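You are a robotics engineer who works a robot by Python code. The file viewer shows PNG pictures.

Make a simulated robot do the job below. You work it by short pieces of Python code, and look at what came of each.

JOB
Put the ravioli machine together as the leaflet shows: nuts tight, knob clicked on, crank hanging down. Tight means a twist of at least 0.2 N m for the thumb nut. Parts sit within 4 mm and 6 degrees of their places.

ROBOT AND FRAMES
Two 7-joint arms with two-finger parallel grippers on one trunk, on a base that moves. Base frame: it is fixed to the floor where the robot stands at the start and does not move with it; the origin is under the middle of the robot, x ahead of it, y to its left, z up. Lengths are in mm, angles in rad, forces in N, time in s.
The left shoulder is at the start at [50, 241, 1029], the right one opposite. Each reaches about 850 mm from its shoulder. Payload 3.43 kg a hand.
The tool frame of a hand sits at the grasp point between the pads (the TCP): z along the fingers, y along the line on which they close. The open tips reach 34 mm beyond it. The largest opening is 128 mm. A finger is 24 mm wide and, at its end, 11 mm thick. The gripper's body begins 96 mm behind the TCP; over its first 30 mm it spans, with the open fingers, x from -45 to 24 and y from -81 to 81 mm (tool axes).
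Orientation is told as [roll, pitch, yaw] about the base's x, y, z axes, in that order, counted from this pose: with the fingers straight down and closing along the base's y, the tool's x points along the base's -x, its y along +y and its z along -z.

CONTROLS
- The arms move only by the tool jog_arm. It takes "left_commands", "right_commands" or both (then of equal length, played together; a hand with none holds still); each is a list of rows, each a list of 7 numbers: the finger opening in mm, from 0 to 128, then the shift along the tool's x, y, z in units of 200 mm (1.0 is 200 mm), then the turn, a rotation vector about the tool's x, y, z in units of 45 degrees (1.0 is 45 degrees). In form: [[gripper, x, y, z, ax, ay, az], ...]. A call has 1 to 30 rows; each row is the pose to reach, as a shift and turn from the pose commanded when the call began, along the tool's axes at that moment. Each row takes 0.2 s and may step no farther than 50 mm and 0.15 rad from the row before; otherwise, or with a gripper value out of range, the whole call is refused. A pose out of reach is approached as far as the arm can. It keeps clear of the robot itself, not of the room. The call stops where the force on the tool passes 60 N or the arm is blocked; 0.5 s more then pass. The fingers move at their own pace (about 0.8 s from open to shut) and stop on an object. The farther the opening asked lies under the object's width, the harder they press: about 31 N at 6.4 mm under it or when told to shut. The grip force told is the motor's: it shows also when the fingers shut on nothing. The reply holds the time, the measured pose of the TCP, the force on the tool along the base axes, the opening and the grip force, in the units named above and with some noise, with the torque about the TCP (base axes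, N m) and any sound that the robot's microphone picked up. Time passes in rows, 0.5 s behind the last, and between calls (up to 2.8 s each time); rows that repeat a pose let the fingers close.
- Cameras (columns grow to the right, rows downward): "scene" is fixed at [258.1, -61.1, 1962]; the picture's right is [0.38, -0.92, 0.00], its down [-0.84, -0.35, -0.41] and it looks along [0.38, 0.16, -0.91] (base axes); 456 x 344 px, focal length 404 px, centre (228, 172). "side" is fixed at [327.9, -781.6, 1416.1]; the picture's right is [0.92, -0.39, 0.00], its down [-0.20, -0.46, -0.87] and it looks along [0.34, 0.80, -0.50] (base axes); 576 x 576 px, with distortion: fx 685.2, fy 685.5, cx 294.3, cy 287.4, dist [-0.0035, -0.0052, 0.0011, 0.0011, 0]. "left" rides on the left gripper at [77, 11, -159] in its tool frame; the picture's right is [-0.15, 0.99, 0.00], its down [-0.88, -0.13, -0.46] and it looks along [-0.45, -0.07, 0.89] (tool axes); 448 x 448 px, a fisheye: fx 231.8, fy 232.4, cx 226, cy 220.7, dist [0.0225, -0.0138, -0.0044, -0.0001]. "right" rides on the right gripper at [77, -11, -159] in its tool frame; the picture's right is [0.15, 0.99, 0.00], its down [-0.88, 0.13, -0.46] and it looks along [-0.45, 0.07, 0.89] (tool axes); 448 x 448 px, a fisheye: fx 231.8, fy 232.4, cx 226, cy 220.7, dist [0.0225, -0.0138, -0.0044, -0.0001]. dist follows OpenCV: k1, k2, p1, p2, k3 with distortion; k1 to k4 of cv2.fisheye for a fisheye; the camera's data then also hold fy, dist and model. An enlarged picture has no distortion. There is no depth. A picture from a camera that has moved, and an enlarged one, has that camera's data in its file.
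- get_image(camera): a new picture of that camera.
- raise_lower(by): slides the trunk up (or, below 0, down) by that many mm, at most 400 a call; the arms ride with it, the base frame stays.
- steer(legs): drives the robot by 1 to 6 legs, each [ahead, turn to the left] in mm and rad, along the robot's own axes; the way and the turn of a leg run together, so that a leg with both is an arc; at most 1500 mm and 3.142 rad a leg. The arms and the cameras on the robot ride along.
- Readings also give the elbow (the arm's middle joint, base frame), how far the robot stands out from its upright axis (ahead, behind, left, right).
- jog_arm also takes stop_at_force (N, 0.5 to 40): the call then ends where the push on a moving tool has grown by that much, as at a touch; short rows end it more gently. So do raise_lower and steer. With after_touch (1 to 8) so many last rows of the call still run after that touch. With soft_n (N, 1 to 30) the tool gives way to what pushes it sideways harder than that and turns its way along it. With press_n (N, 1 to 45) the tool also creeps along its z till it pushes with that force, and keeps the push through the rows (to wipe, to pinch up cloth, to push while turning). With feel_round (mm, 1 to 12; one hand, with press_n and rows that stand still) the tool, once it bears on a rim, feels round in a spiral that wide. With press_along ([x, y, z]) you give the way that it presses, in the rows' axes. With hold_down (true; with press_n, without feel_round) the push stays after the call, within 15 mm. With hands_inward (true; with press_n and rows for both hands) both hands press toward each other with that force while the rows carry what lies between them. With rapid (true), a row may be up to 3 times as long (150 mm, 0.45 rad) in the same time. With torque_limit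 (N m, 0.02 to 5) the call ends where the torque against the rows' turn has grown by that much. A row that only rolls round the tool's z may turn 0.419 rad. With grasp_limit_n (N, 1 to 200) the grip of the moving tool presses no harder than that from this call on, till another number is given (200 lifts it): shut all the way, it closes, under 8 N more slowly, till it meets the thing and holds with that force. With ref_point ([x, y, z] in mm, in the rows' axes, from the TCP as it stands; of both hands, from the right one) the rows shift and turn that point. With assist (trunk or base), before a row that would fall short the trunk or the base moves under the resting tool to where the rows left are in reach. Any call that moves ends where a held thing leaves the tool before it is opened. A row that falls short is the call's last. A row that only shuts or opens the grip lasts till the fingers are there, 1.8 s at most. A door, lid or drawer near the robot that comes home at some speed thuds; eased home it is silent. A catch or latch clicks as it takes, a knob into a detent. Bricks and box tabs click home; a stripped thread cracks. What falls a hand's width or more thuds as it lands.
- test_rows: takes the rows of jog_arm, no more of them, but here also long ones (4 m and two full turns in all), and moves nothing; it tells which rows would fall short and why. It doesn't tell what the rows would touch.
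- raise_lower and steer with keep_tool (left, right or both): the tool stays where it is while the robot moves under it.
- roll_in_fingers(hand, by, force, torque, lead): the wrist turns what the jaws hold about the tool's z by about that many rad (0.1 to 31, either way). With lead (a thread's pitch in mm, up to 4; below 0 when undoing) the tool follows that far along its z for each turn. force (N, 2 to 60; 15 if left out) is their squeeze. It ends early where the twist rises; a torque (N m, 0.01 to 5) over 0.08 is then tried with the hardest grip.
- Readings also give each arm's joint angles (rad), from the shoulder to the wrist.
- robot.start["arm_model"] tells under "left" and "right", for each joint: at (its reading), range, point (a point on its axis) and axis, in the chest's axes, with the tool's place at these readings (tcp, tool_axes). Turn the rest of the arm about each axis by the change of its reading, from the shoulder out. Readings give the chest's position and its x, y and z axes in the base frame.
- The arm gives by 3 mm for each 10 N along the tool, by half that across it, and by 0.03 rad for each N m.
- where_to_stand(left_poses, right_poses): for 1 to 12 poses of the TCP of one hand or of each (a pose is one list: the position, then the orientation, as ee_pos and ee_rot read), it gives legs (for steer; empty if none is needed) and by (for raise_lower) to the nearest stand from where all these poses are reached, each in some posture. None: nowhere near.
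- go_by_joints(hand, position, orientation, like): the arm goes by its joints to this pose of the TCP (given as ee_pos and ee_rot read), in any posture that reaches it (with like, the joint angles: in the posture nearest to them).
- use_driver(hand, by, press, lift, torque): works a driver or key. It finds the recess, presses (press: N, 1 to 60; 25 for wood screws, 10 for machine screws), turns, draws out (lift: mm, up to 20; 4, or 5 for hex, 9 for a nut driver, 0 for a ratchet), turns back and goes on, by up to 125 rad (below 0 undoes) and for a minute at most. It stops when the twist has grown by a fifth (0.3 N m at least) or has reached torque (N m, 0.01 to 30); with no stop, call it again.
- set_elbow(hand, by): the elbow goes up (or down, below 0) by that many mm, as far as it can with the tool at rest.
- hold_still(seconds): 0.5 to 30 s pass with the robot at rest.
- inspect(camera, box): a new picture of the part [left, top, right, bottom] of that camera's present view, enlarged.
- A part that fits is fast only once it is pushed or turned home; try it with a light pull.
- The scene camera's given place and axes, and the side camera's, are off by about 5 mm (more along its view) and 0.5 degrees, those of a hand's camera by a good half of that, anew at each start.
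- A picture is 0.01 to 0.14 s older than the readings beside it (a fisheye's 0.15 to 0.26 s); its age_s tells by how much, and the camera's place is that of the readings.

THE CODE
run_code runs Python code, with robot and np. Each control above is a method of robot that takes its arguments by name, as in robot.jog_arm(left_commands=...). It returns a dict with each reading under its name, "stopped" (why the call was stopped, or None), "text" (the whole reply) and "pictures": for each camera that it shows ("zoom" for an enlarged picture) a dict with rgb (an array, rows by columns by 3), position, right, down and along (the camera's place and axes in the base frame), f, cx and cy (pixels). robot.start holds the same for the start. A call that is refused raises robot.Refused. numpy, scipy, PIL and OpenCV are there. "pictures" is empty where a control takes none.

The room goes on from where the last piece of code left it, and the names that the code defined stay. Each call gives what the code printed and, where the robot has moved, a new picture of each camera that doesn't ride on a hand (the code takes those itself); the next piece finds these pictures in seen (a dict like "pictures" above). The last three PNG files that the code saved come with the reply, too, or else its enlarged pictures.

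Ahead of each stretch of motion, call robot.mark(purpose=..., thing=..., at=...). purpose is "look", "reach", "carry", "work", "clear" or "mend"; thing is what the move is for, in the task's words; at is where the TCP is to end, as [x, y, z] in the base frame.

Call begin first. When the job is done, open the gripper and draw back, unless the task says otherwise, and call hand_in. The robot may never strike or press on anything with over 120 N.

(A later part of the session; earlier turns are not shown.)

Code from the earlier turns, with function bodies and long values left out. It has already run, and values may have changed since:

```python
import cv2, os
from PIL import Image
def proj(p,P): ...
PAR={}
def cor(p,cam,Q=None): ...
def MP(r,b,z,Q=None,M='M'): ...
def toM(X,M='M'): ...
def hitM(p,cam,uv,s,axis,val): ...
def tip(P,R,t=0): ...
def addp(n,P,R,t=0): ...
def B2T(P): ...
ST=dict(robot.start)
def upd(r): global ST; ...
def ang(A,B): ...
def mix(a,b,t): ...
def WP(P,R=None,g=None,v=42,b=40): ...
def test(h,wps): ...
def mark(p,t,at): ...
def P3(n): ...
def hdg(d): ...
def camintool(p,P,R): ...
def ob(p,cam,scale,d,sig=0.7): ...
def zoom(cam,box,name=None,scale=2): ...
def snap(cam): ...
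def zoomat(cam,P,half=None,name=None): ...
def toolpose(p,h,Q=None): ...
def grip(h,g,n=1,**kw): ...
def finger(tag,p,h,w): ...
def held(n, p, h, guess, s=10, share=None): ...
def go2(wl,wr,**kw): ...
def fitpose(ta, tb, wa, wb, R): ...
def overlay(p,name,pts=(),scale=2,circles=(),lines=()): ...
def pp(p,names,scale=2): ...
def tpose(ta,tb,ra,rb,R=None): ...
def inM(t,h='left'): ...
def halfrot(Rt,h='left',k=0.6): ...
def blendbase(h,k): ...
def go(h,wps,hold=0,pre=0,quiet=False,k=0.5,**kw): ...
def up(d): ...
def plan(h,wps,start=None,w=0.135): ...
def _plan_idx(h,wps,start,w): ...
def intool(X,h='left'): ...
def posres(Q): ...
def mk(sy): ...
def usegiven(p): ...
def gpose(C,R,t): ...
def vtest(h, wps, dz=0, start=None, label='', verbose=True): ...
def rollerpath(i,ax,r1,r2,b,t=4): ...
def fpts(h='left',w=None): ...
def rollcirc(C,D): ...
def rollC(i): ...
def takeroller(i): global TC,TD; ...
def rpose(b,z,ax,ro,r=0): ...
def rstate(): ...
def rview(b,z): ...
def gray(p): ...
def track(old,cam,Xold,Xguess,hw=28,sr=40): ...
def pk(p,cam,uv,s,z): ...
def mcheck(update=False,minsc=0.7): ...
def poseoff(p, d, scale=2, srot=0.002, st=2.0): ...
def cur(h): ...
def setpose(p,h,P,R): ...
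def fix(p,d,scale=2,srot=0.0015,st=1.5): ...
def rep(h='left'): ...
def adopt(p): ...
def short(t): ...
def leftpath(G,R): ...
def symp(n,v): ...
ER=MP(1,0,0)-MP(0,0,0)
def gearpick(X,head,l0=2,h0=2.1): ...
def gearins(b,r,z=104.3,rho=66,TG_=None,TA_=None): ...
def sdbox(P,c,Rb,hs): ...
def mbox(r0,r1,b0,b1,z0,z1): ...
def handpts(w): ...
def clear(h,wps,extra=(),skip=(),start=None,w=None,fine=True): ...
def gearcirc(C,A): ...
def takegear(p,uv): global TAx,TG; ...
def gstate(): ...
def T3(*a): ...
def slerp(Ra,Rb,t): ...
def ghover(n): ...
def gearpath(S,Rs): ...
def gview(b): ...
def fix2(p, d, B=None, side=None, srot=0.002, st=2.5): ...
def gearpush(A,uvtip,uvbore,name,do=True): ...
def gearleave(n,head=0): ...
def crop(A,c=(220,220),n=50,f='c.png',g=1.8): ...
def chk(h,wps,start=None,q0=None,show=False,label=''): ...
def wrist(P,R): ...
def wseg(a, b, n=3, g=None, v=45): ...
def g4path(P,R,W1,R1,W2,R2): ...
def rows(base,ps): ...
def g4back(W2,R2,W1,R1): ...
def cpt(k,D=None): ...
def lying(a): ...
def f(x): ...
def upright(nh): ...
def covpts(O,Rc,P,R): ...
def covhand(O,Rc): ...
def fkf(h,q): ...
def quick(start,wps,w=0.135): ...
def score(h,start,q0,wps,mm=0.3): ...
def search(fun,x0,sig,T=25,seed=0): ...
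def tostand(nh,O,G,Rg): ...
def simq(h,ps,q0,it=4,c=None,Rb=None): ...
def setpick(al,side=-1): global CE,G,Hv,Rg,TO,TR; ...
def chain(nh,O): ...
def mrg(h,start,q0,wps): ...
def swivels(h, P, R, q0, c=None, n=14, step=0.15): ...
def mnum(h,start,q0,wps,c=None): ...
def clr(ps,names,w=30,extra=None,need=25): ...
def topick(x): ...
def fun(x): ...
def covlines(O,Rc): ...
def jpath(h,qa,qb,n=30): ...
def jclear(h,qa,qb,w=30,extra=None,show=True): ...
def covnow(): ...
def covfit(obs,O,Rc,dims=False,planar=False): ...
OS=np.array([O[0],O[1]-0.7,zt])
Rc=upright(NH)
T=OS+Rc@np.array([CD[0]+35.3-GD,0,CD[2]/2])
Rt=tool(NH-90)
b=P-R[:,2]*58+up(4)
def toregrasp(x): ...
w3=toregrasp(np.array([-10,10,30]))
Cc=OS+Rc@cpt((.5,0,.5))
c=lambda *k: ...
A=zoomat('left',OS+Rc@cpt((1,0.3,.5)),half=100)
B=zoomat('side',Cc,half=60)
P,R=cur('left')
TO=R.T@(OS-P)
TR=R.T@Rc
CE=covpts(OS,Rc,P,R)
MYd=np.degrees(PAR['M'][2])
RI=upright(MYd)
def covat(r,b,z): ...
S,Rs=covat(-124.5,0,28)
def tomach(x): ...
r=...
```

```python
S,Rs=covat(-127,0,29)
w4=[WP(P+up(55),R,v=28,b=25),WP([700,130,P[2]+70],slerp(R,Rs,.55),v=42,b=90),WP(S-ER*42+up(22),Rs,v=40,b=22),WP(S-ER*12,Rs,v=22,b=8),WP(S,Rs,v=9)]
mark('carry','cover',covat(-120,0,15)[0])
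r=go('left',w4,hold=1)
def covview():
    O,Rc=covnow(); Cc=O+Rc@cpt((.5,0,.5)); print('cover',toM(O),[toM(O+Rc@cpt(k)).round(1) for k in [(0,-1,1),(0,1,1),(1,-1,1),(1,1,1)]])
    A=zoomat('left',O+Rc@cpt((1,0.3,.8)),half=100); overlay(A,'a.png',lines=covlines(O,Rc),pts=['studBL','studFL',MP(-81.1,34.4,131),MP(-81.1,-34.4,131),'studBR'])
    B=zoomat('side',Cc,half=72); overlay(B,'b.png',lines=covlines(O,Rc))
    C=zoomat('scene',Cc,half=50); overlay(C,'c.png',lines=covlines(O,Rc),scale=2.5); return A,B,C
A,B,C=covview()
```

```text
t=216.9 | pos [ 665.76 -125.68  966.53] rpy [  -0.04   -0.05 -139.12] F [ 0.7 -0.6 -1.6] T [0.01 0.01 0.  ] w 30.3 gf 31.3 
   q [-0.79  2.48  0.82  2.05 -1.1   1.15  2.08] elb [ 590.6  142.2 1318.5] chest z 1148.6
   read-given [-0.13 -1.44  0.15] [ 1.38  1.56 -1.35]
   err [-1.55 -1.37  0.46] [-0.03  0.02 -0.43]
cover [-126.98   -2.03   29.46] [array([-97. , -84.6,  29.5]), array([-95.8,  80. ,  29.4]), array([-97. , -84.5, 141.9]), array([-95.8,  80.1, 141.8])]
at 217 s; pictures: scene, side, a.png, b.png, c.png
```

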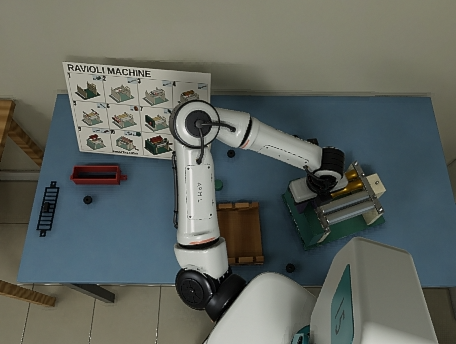

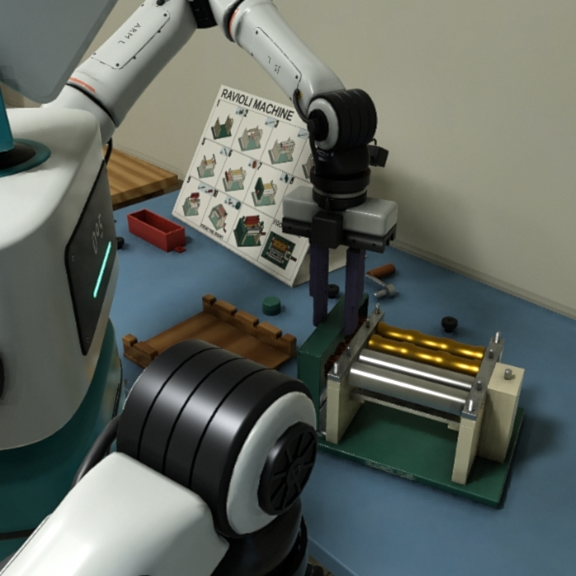

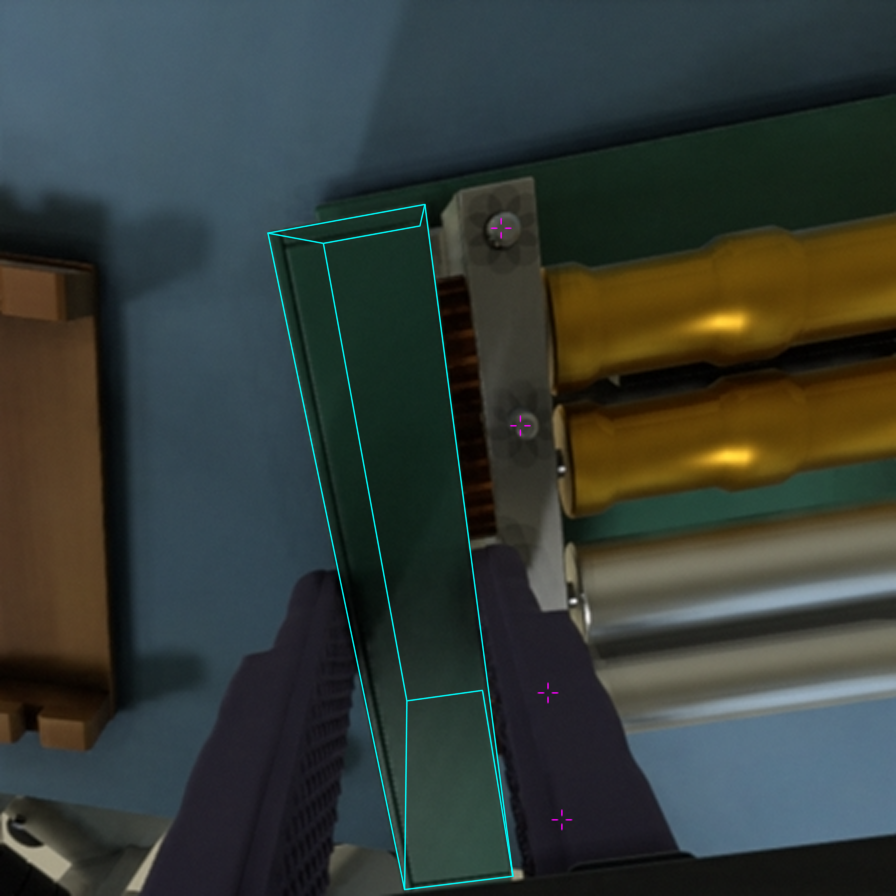

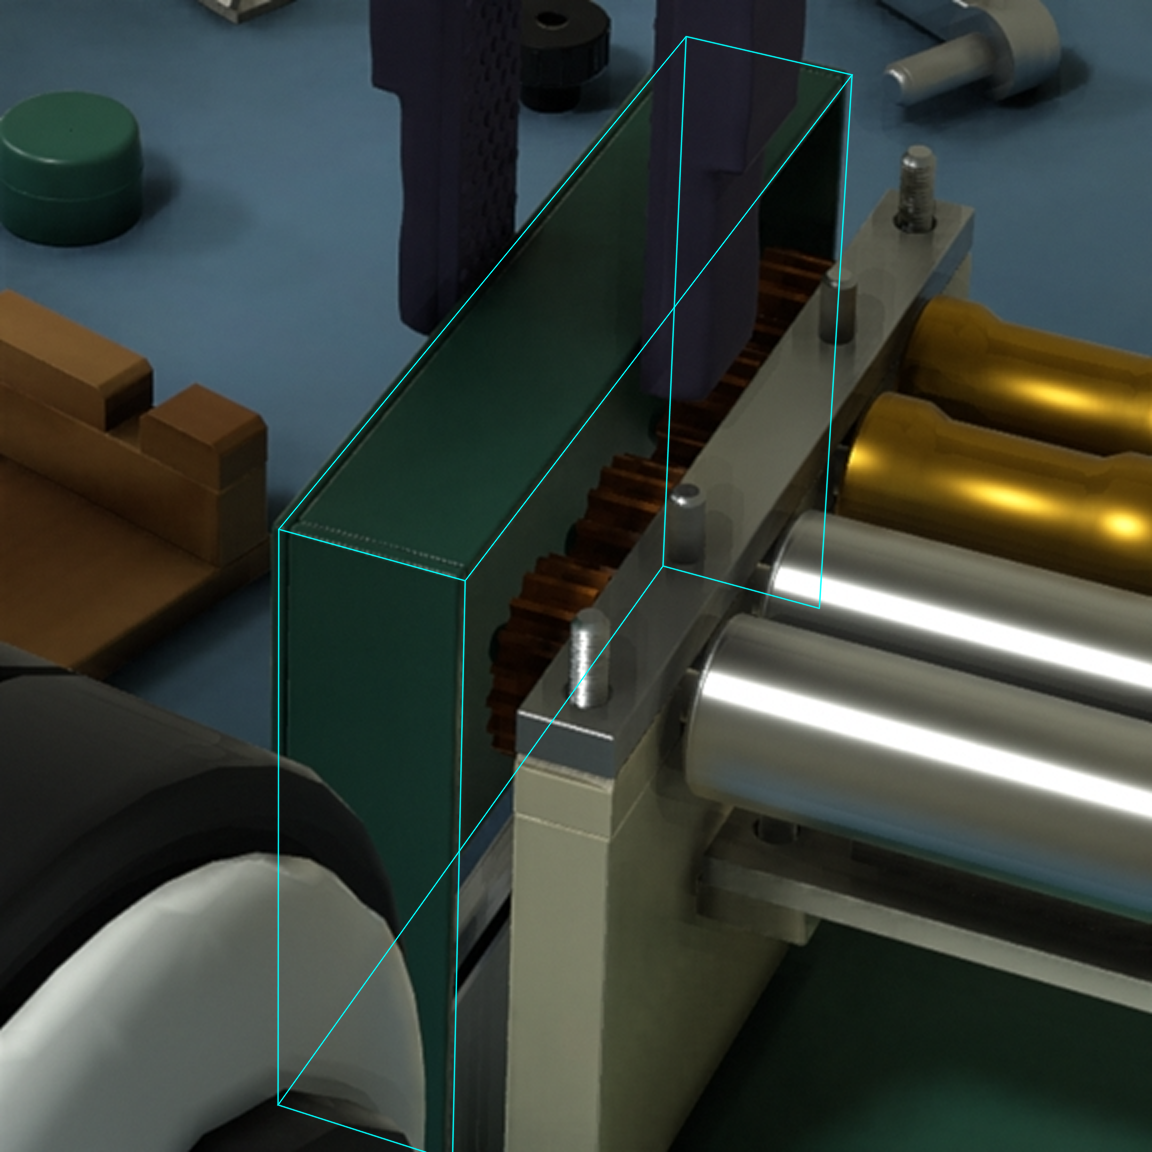

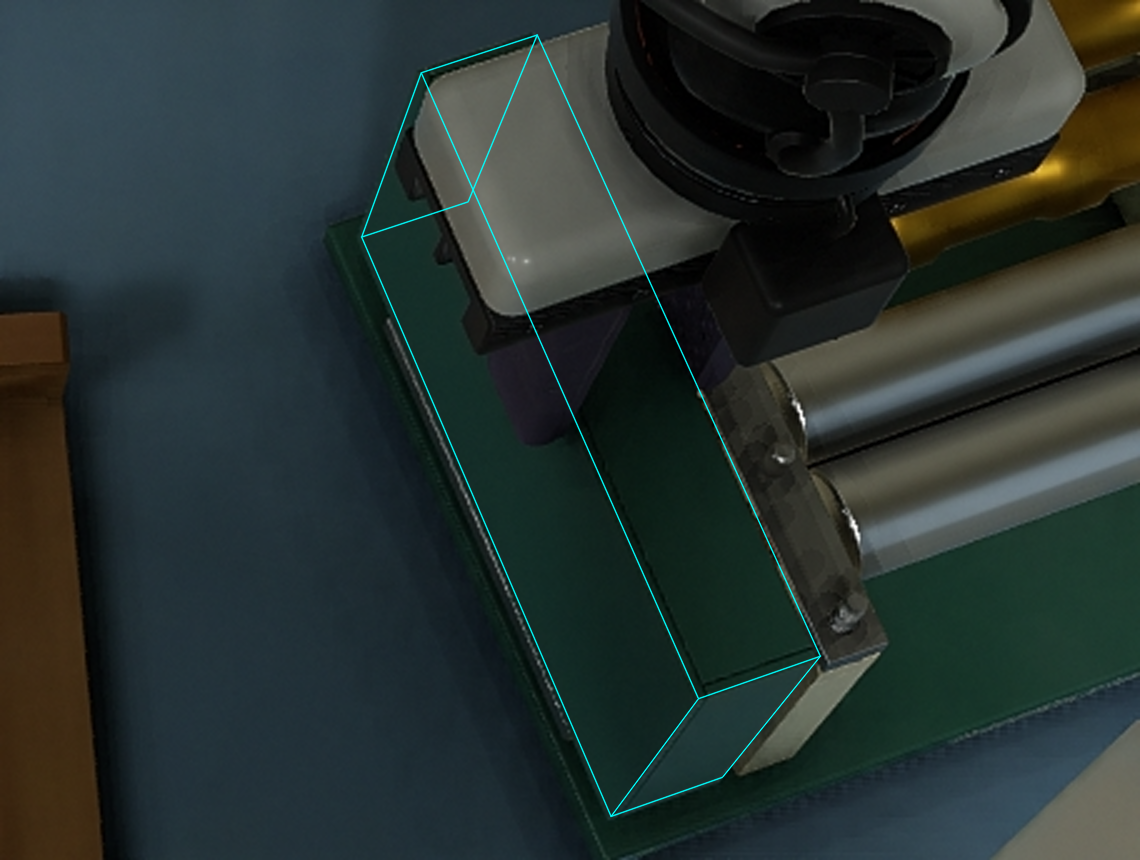

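```python
C1=zoomat('scene',MP(-110,-83,50),half=24); C2=zoomat('scene',MP(-120,80,60),half=24); B1=zoomat('side',MP(-95,-83,90),half=48)
for p,n,s in ((C1,'a.png',2.5),(C2,'b.png',2.5),(B1,'c.png',2)):
    im=cv2.resize(p['rgb'],None,fx=s,fy=s,interpolation=cv2.INTER_CUBIC); Image.fromarray((255*(im/255.)**.6).astype(np.uint8)).save(n)
O,Rc=covnow()
for p,c_,s in ((C1,'scene',2.5),(C2,'scene',2.5),(B1,'side',2)):
    print({k:tuple((proj(cor(p,c_),O+Rc@cpt(k))*s).round().astype(int).tolist()) for k in [(0,-1,0),(0,-1,1),(1,-1,0),(1,-1,1),(0,1,0),(1,1,0),(1,1,1)]})
    print({k:tuple((proj(cor(p,c_),MP(*k))*s).round().astype(int).tolist()) for k in [(-89,-83,12.1),(-73,-83,12.1),(-126.6,-59.5,20.5),(-126.6,59.5,20.5),(-128.9,91.5,12.1),(-128.9,-91.5,12.1),(-89,-83,111)]})
```

```text
{(0, -1, 0): (418, 535), (0, -1, 1): (650, 453), (1, -1, 0): (600, 289), (1, -1, 1): (854, 201), (0, 1, 0): (-102, -673), (1, 1, 0): (23, -1015), (1, 1, 1): (264, -1093)}
{(-89, -83, 12.1): (676, 455), (-73, -83, 12.1): (794, 412), (-126.6, -59.5, 20.5): (330, 361), (-126.6, 59.5, 20.5): (-49, -503), (-128.9, 91.5, 12.1): (-171, -696), (-128.9, -91.5, 12.1): (407, 627), (-89, -83, 111): (853, 240)}
{(0, -1, 0): (1012, 1746), (0, -1, 1): (1244, 1664), (1, -1, 0): (1194, 1501), (1, -1, 1): (1448, 1412), (0, 1, 0): (492, 539), (1, 1, 0): (616, 197), (1, 1, 1): (858, 118)}
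{(-89, -83, 12.1): (1270, 1666), (-73, -83, 12.1): (1388, 1624), (-126.6, -59.5, 20.5): (923, 1572), (-126.6, 59.5, 20.5): (545, 708), (-128.9, 91.5, 12.1): (423, 516), (-128.9, -91.5, 12.1): (1000, 1838), (-89, -83, 111): (1446, 1451)}
{(0, -1, 0): (285, 950), (0, -1, 1): (547, 1034), (1, -1, 0): (287, 86), (1, -1, 1): (566, 163), (0, 1, 0): (863, 141), (1, 1, 0): (898, -654), (1, 1, 1): (1147, -596)}
{(-89, -83, 12.1): (619, 1172), (-73, -83, 12.1): (759, 1216), (-126.6, -59.5, 20.5): (389, 879), (-126.6, 59.5, 20.5): (796, 291), (-128.9, 91.5, 12.1): (872, 202), (-128.9, -91.5, 12.1): (246, 1112), (-89, -83, 111): (640, 427)}
at 217 s; pictures: a.png, b.png, c.png
```

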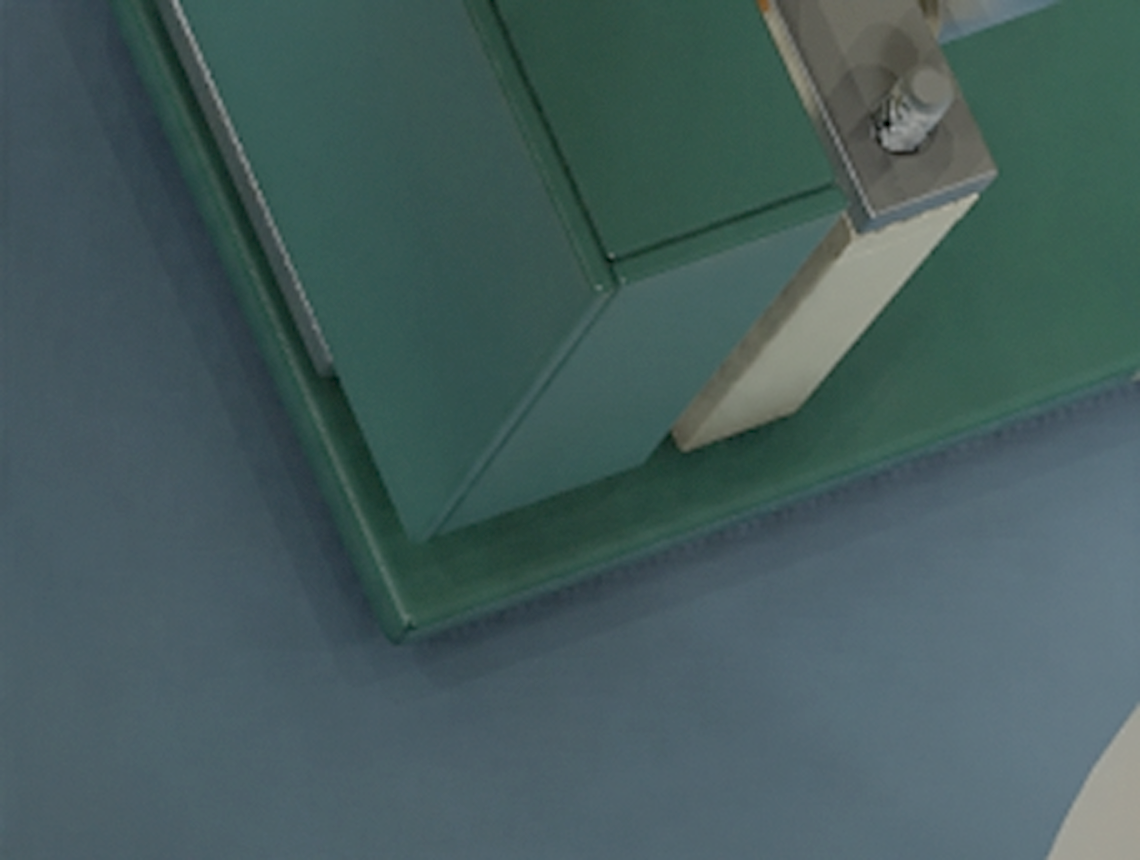

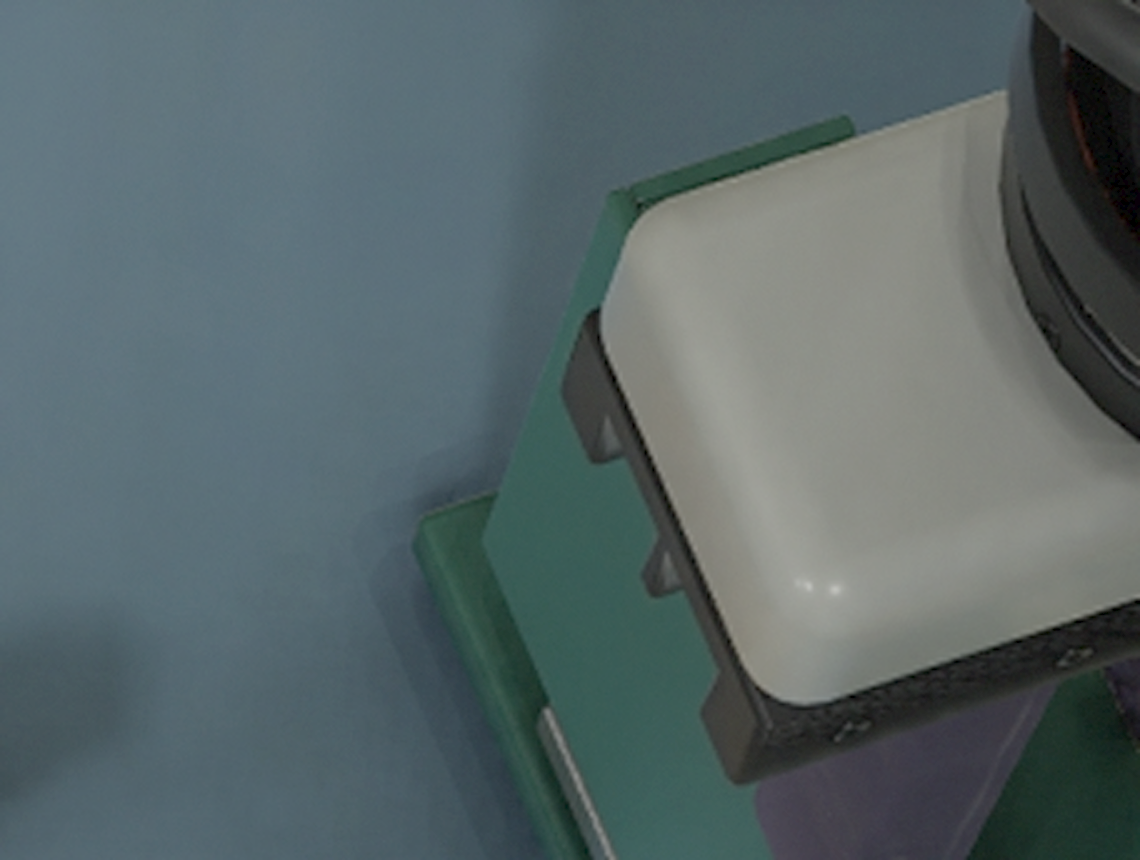

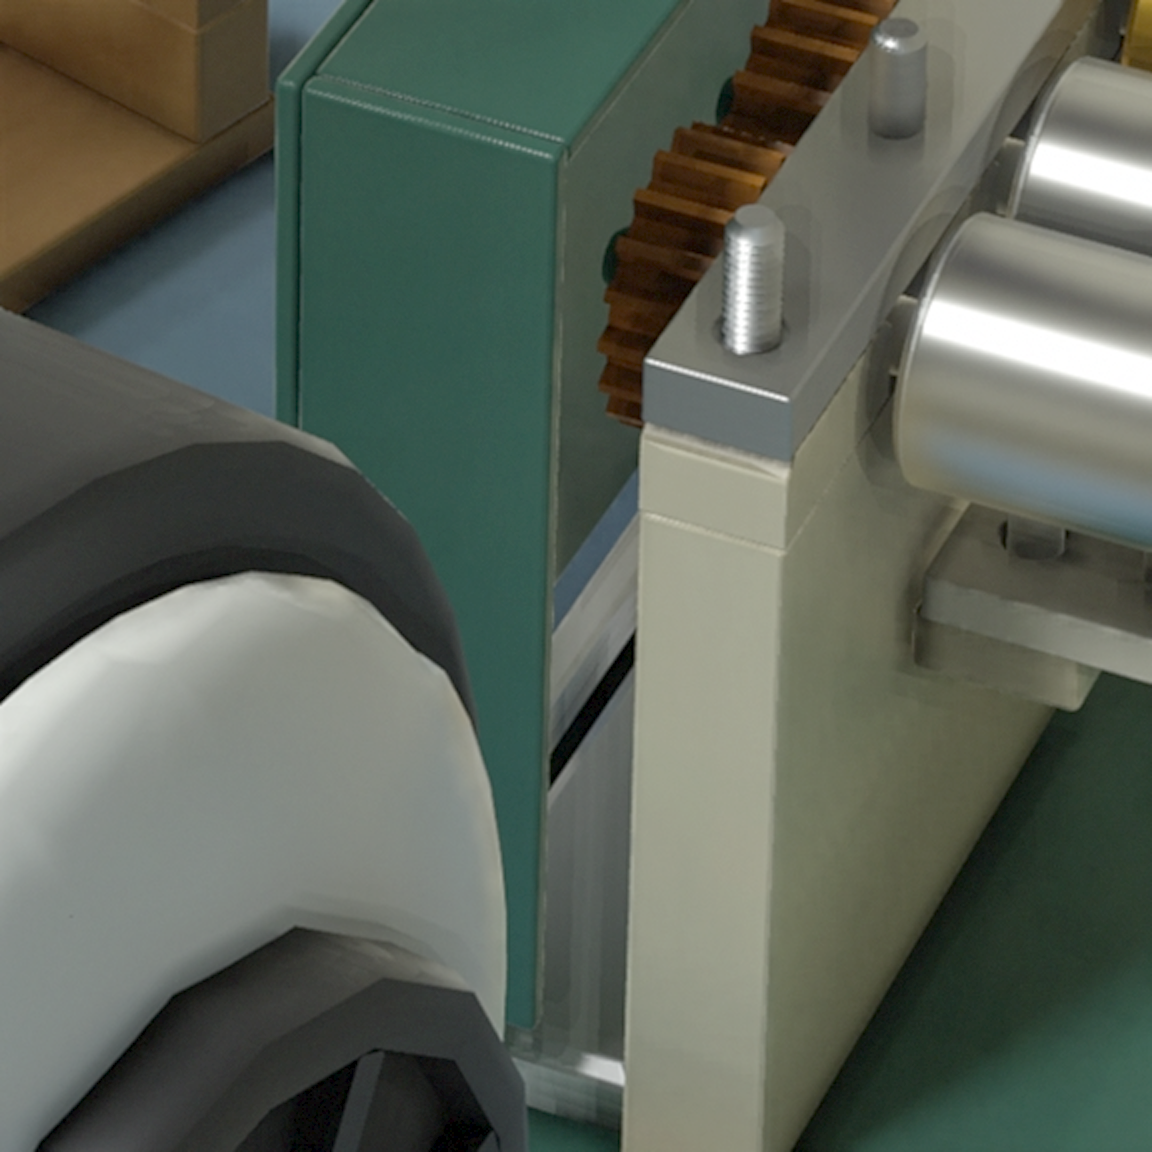

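```python
O2,R2,D=covfit([(C1,'scene',2.5,{(0,-1,0):(414,545),(0,-1,1):(643,463),(1,-1,0):(597,291),(1,-1,1):(848,205)}),(C2,'scene',2.5,{(0,1,0):(484,541),(1,1,0):(610,192),(1,1,1):(851,114)}),
 (B1,'side',2,{(0,-1,1):(535,1030),(1,-1,0):(277,82),(1,-1,1):(558,157)}),(B,'side',2,{(1,1,1):(850,70)})],O,Rc,dims=True)
for k in [(0,-1,0),(0,-1,1),(0,1,0),(0,1,1),(1,-1,1),(1,1,1)]: print(k,toM(O2+R2@cpt(k,D)))
print('wall corner',toM(T3((C1,'scene',(852,236),2.5),(B1,'side',(642,428),2))))
print('plate edge',hitM(B1,'side',(625,1075),2,2,20),hitM(B1,'side',(625,1120),2,2,12.1))
print('slot',hitM(B1,'side',(595,735),2,2,20),hitM(B1,'side',(595,660),2,2,20.5),hitM(B1,'side',(595,590),2,2,20.5))
print({k:v for k,v in PAR.items() if not k.startswith(('c_','t_','p_','left','right')) and len(v)<8 and not isinstance(k,tuple)} if all(isinstance(k,str) for k in PAR) else [ (k,v) for k,v in PAR.items() if isinstance(k,str) and not k.startswith(('c_','t_','p_'))][:40])
```

```text
shift [-0.93  0.61  0.29] rot deg [-0.    0.32 -0.06] dims [112.58 165.68  30.48] 
 res [-1. -2.  1. -1. -0.  1.  2. -0.  0. -1. -0.  0. -1.  0. -2.  1.  1. -3. -1.  0. -0.  2.]
(0, -1, 0) [-128.75  -85.16   30.15]
(0, -1, 1) [-98.27 -85.42  30.04]
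(0, 1, 0) [-127.35   80.51   29.35]
(0, 1, 1) [-96.87  80.25  29.24]
(1, -1, 1) [-97.86 -84.88 142.63]
(1, 1, 1) [-96.46  80.79 141.82]
  tri res ([0.0880378007264526, 0.08803780072653232],)
wall corner [-88.85 -82.58 110.65]
plate edge [-91.04 -77.06  20.  ] [-91.57 -75.37  12.1 ]
slot [-116.03  -26.82   20.  ] [-121.01  -15.23   20.5 ] [-125.98   -3.62   20.5 ]
{'zt': array([798.46]), 'h0': array([0.]), 'hgear': array([11.51]), 'hnut': array([19.85]), 'hscr': array([5.58]), 'hbar': array([7.8]), 'htip': array([29.13]), 'hguard': array([4.88]), 'hhop': array([39.76]), 'hcov': array([30.73]), 'hcr': array([10.53]), 'M': array([ 741.63, -207.96,   -0.85]), 'stud': array([ 81.11,  73.89, 133.45]), 'pin': array([62.99, 34.39, 77.53]), 'peg': array([107.2 ,  -0.03, 131.21]), 'box': array([ 89.9 , 122.84, -28.04,  27.69, 119.22]), 'fing': array([11.28,  0.5 , 34.26]), 'n_wfA': array([17.89]), 'n_wfB': array([12.44]), 'n_left_268.1_149.9_1302.0': array([-0.1 ,  0.03,  0.04, -0.  , -0.  ,  0.  ]), 'n_right_250.6_-189.4_1317.4': array([-0.01, -0.  , -0.  ,  0.  , -0.  , -0.  ]), 'n_left_405.8_201.3_1058.1': array([-0.02, -0.09,  0.2 ,  0.  , -0.  ,  0.  ]), 'n_left_409.4_201.6_999.6': array([-0.08,  0.03, -0.4 ,  0.  , -0.  , -0.  ]), 'n_left_438.0_128.5_1000.2': array([-0.01,  0.14,  0.1 , -0.  , -0.  , -0.  ]), 'n_left_459.3_118.9_1210.8': array([ 0.14, -0.03,  0.22,  0.  ,  0.  ,  0.  ]), 'n_left_712.5_-212.6_1209.2': array([ 0.1 , -0.1 , -0.04,  0.  ,  0.  ,  0.  ]), 'n_left_812.7_-248.6_1122.2': array([-0.07,  0.44,  0.38, -0.  , -0.  , -0.  ]), 'n_left_1005.1_-70.6_1051.9': array([ 0.12, -0.02,  0.02,  0.  ,  0.  , -0.  ]), 'n_left_707.5_-236.6_1136.9': array([-0.11, -0.22, -0.27,  0.  , -0.  , -0.  ]), 'n_left_706.1_-237.7_1100.1': array([ 0., -0., -0.,  0., -0.,  0.]), 'n_left_860.0_-227.8_1138.4':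 array([-0.65,  0.11, -0.56,  0.  , -0.  , -0.  ]), 'n_left_474.4_530.3_1006.9': array([-1.24, -0.  ,  0.03, -0.  , -0.  , -0.  ]), 'n_left_780.6_-80.3_1124.6': array([ 0.07, -0.12, -0.25,  0.  ,  0.  , -0.  ]), 'm_base': array([-128.86,   91.54,   12.13]), 'm_plate': array([-116.77,   78.83,   18.94]), 'm_railo': array([-126.63,   59.54,   20.4 ]), 'm_raili': array([-122.31,   59.47,   20.64])}
at 217 s; pictures: none, as the robot has not moved
```

```python
P,R=cur('left'); CD=np.array([112.5,165.2,30.5]); TO=R.T@(O2-P); TR=R.T@R2
S1,Rs=covat(-120.9,0,26); S2,_=covat(-120.9,0,16.2)
mark('work','cover (slide it down into the slot)',S2)
r=go('left',[WP(S1,Rs,v=4,b=1),WP(S2,Rs,v=3)],k=1,stop_at_force=4); print(r['stopped'])
A,B,C=covview()
```

```text
t=218.6 | pos [ 671.05 -128.69  959.64] rpy [  -0.14   -0.06 -138.56] F [ 0.  -0.1 -0.5] T [ 0.04 -0.06  0.  ] w 30.3 gf 31.1 
   q [-0.86  2.47  0.88  2.03 -1.15  1.18  2.11] elb [ 605.   145.2 1301.1] chest z 1148.2
   > stopped in row 6 (left hand): the force on the tool changed by as much as was asked; the commanded pose now lies on the row's line, as far along as the tool got
   read-given [ 0.29 -2.22 -0.48] [-1.46  0.56  2.11]
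   err [-0.45  0.8   6.61] [0.04 0.42 0.07]
stopped in row 6 (left hand): the force on the tool changed by as much as was asked; the commanded pose now lies on the row's line, as far along as the tool got
cover [-122.55   -0.54   22.89] [array([-91.9, -83.1,  23.2]), array([-92.2,  82.1,  22.3]), array([-91.3, -82.5, 135.6]), array([-91.6,  82.7, 134.8])]
at 219 s; pictures: scene, side, a.png, b.png, c.png
```

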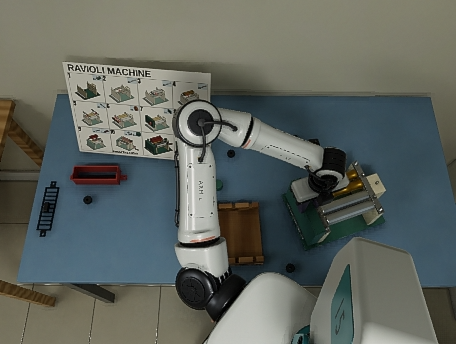

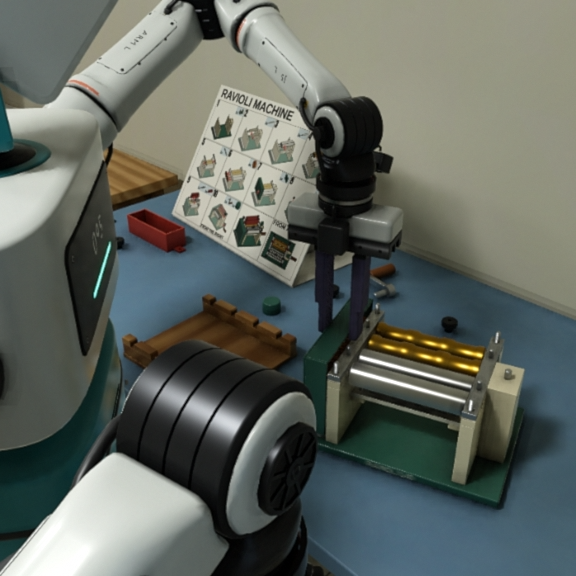

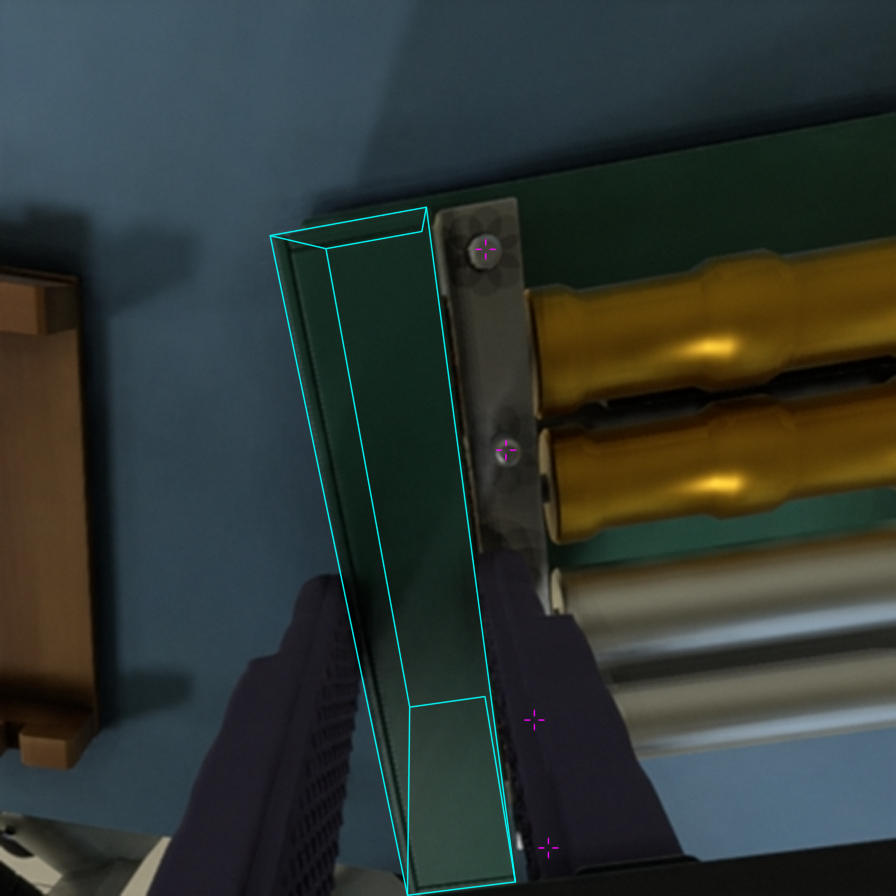

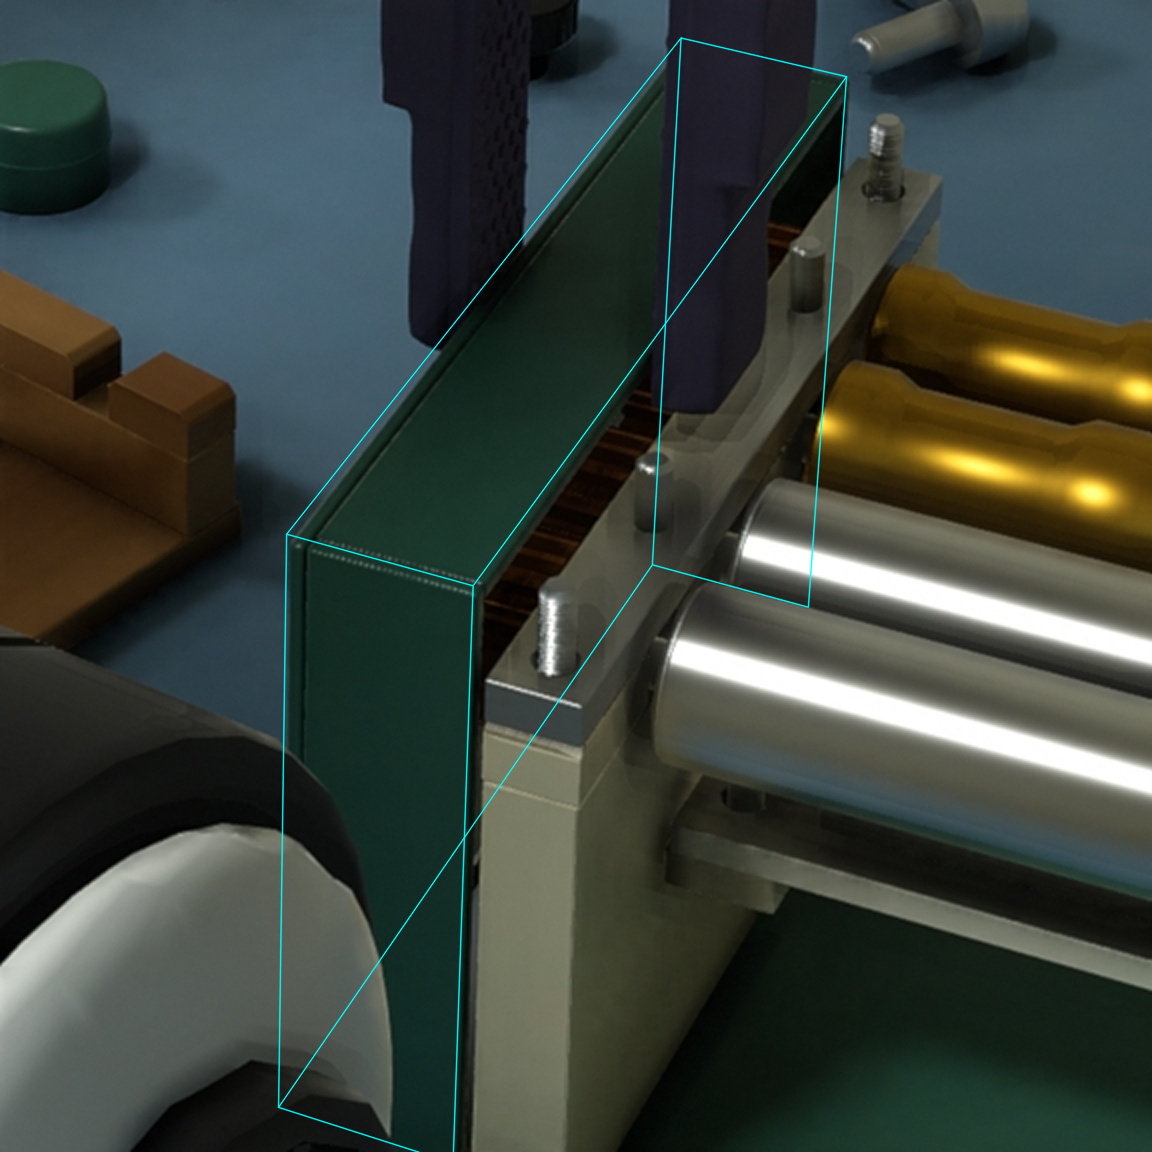

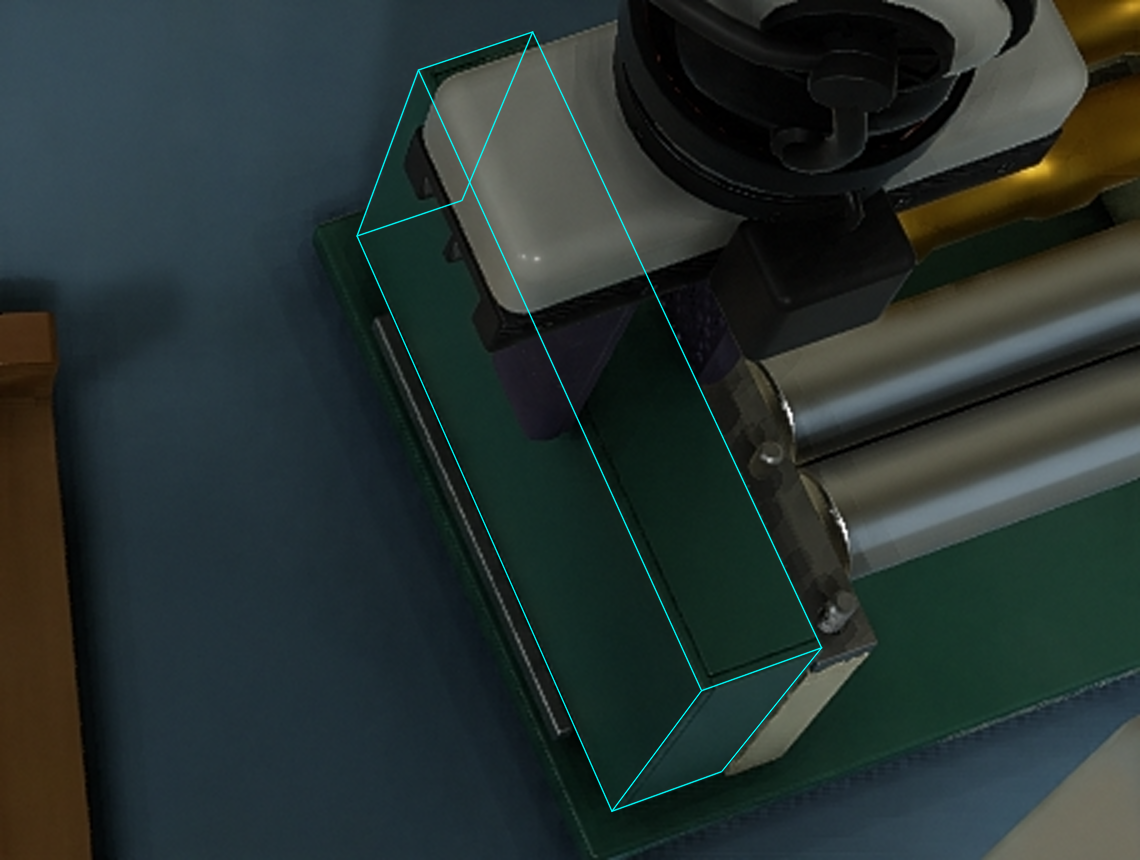

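```python
def covzoom():
    C1=zoomat('scene',MP(-110,-83,50),half=24); C2=zoomat('scene',MP(-120,80,60),half=24); B1=zoomat('side',MP(-95,-83,78),half=48)
    for p,n,s in ((C1,'a.png',2.5),(C2,'b.png',2.5),(B1,'c.png',2)):
        im=cv2.resize(p['rgb'],None,fx=s,fy=s,interpolation=cv2.INTER_CUBIC); Image.fromarray((255*(im/255.)**.6).astype(np.uint8)).save(n)
    O,Rc=covnow()
    for p,c_,s in ((C1,'scene',2.5),(C2,'scene',2.5),(B1,'side',2)):
        print({k:tuple((proj(cor(p,c_),O+Rc@cpt(k))*s).round().astype(int).tolist()) for k in [(0,-1,0),(0,-1,1),(1,-1,0),(1,-1,1),(0,1,0),(1,1,0),(1,1,1)]})
    return C1,C2,B1
C1,C2,B1=covzoom()
```

```text
{(0, -1, 0): (444, 524), (0, -1, 1): (673, 441), (1, -1, 0): (631, 273), (1, -1, 1): (881, 183), (0, 1, 0): (-87, -675), (1, 1, 0): (41, -1021), (1, 1, 1): (279, -1100)}
{(0, -1, 0): (1038, 1735), (0, -1, 1): (1266, 1653), (1, -1, 0): (1224, 1484), (1, -1, 1): (1474, 1394), (0, 1, 0): (507, 537), (1, 1, 0): (634, 191), (1, 1, 1): (872, 111)}
{(0, -1, 0): (334, 905), (0, -1, 1): (595, 989), (1, -1, 0): (346, 45), (1, -1, 1): (626, 122), (0, 1, 0): (895, 91), (1, 1, 0): (938, -700), (1, 1, 1): (1186, -642)}
at 219 s; pictures: a.png, b.png, c.png
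```

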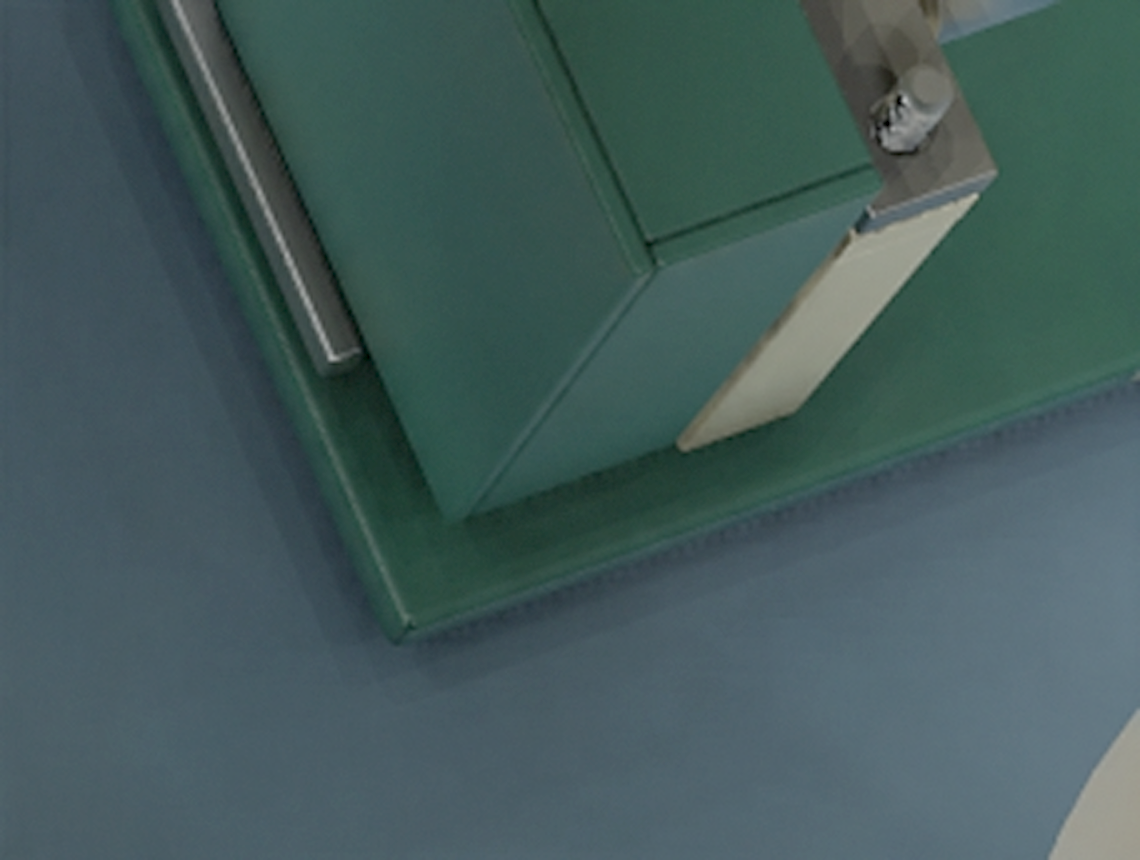

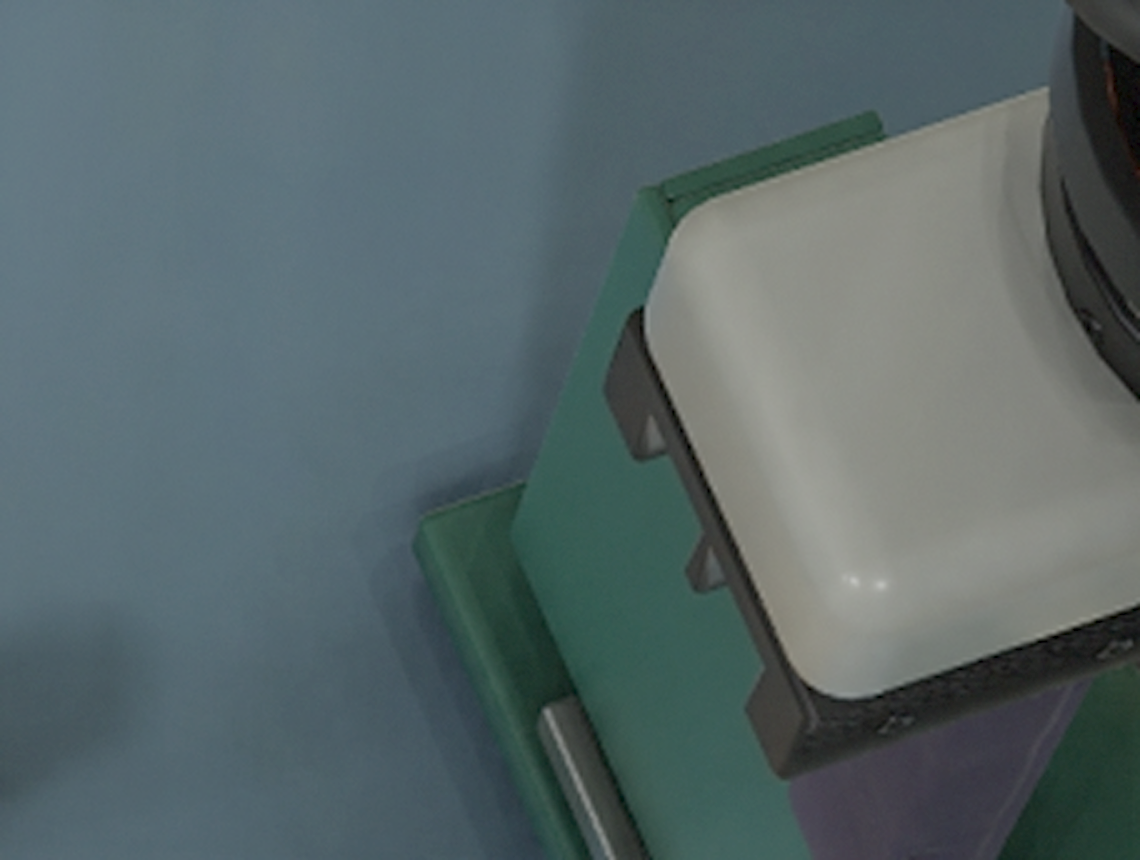

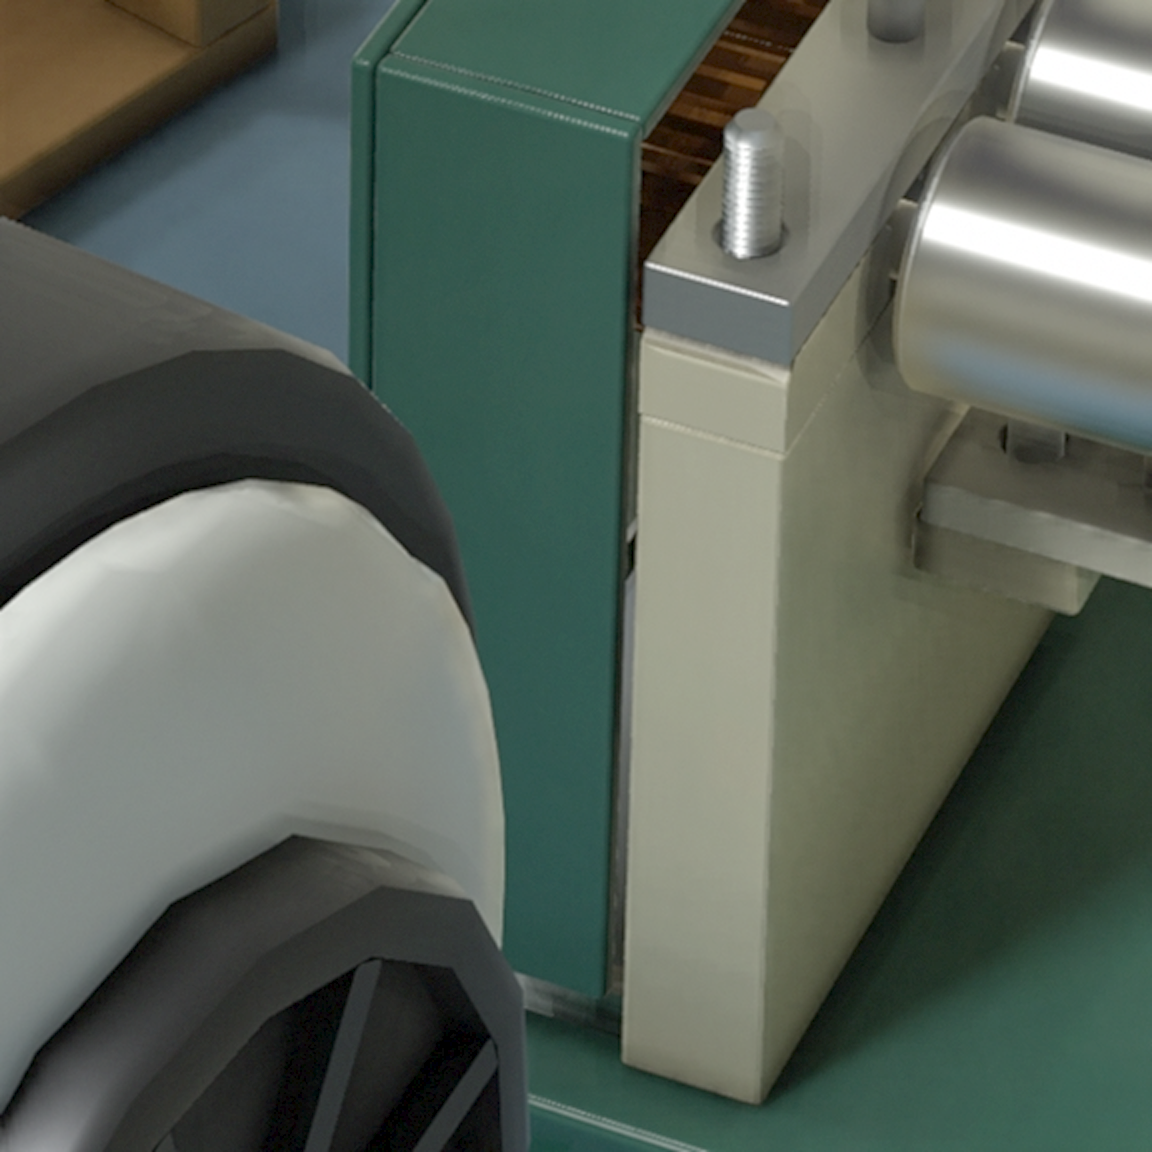

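```python
O,Rc=covnow()
O2,R2,D=covfit([(C1,'scene',2.5,{(0,-1,0):(451,524),(0,-1,1):(682,442),(1,-1,0):(640,276),(1,-1,1):(885,191)}),(C2,'scene',2.5,{(0,1,0):(512,537),(1,1,0):(640,189),(1,1,1):(879,109)}),
 (B1,'side',2,{(0,-1,1):(603,999),(1,-1,0):(352,60),(1,-1,1):(632,136)}),(B,'side',2,{(1,1,1):(850,80)})],O,Rc,dims=True)
for k in [(0,-1,0),(0,-1,1),(0,1,0),(0,1,1),(1,-1,1),(1,1,1)]: print(k,toM(O2+R2@cpt(k,D)))
print('wall foot',hitM(B1,'side',(622,1062),2,2,12.1),hitM(C1,'scene',(682,452),2.5,2,12.1),'plate foot',hitM(B1,'side',(560,1021),2,2,12.1))
print('rail inner',hitM(C1,'scene',(362,350),2.5,2,20.5),hitM(C2,'scene',(577,699),2.5,2,20.5))
```

```text
shift [ 0.73 -0.77 -0.65] rot deg [ 0.05 -0.15  0.03] dims [112.31 165.86  30.42] 
 res [ 1.  1. -2.  0. -1.  1.  3. -3.  0. -4.  0.  1. -1.  2.  0.  0.  0. -1. -0.  0.  1.  0.]
(0, -1, 0) [-121.33  -83.44   22.45]
(0, -1, 1) [-90.91 -83.38  22.32]
(0, 1, 0) [-121.64   82.43   22.03]
(0, 1, 1) [-91.22  82.48  21.9 ]
(1, -1, 1) [-90.43 -83.09 134.63]
(1, 1, 1) [-90.74  82.77 134.21]
wall foot [-89.54 -80.97  12.1 ] [-88.12 -82.92  12.1 ] plate foot [-98.05 -77.93  12.1 ]
rail inner [-122.3   -59.58   20.5 ] [-122.24   59.27   20.5 ]
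at 219 s; pictures: none, as the robot has not moved
```

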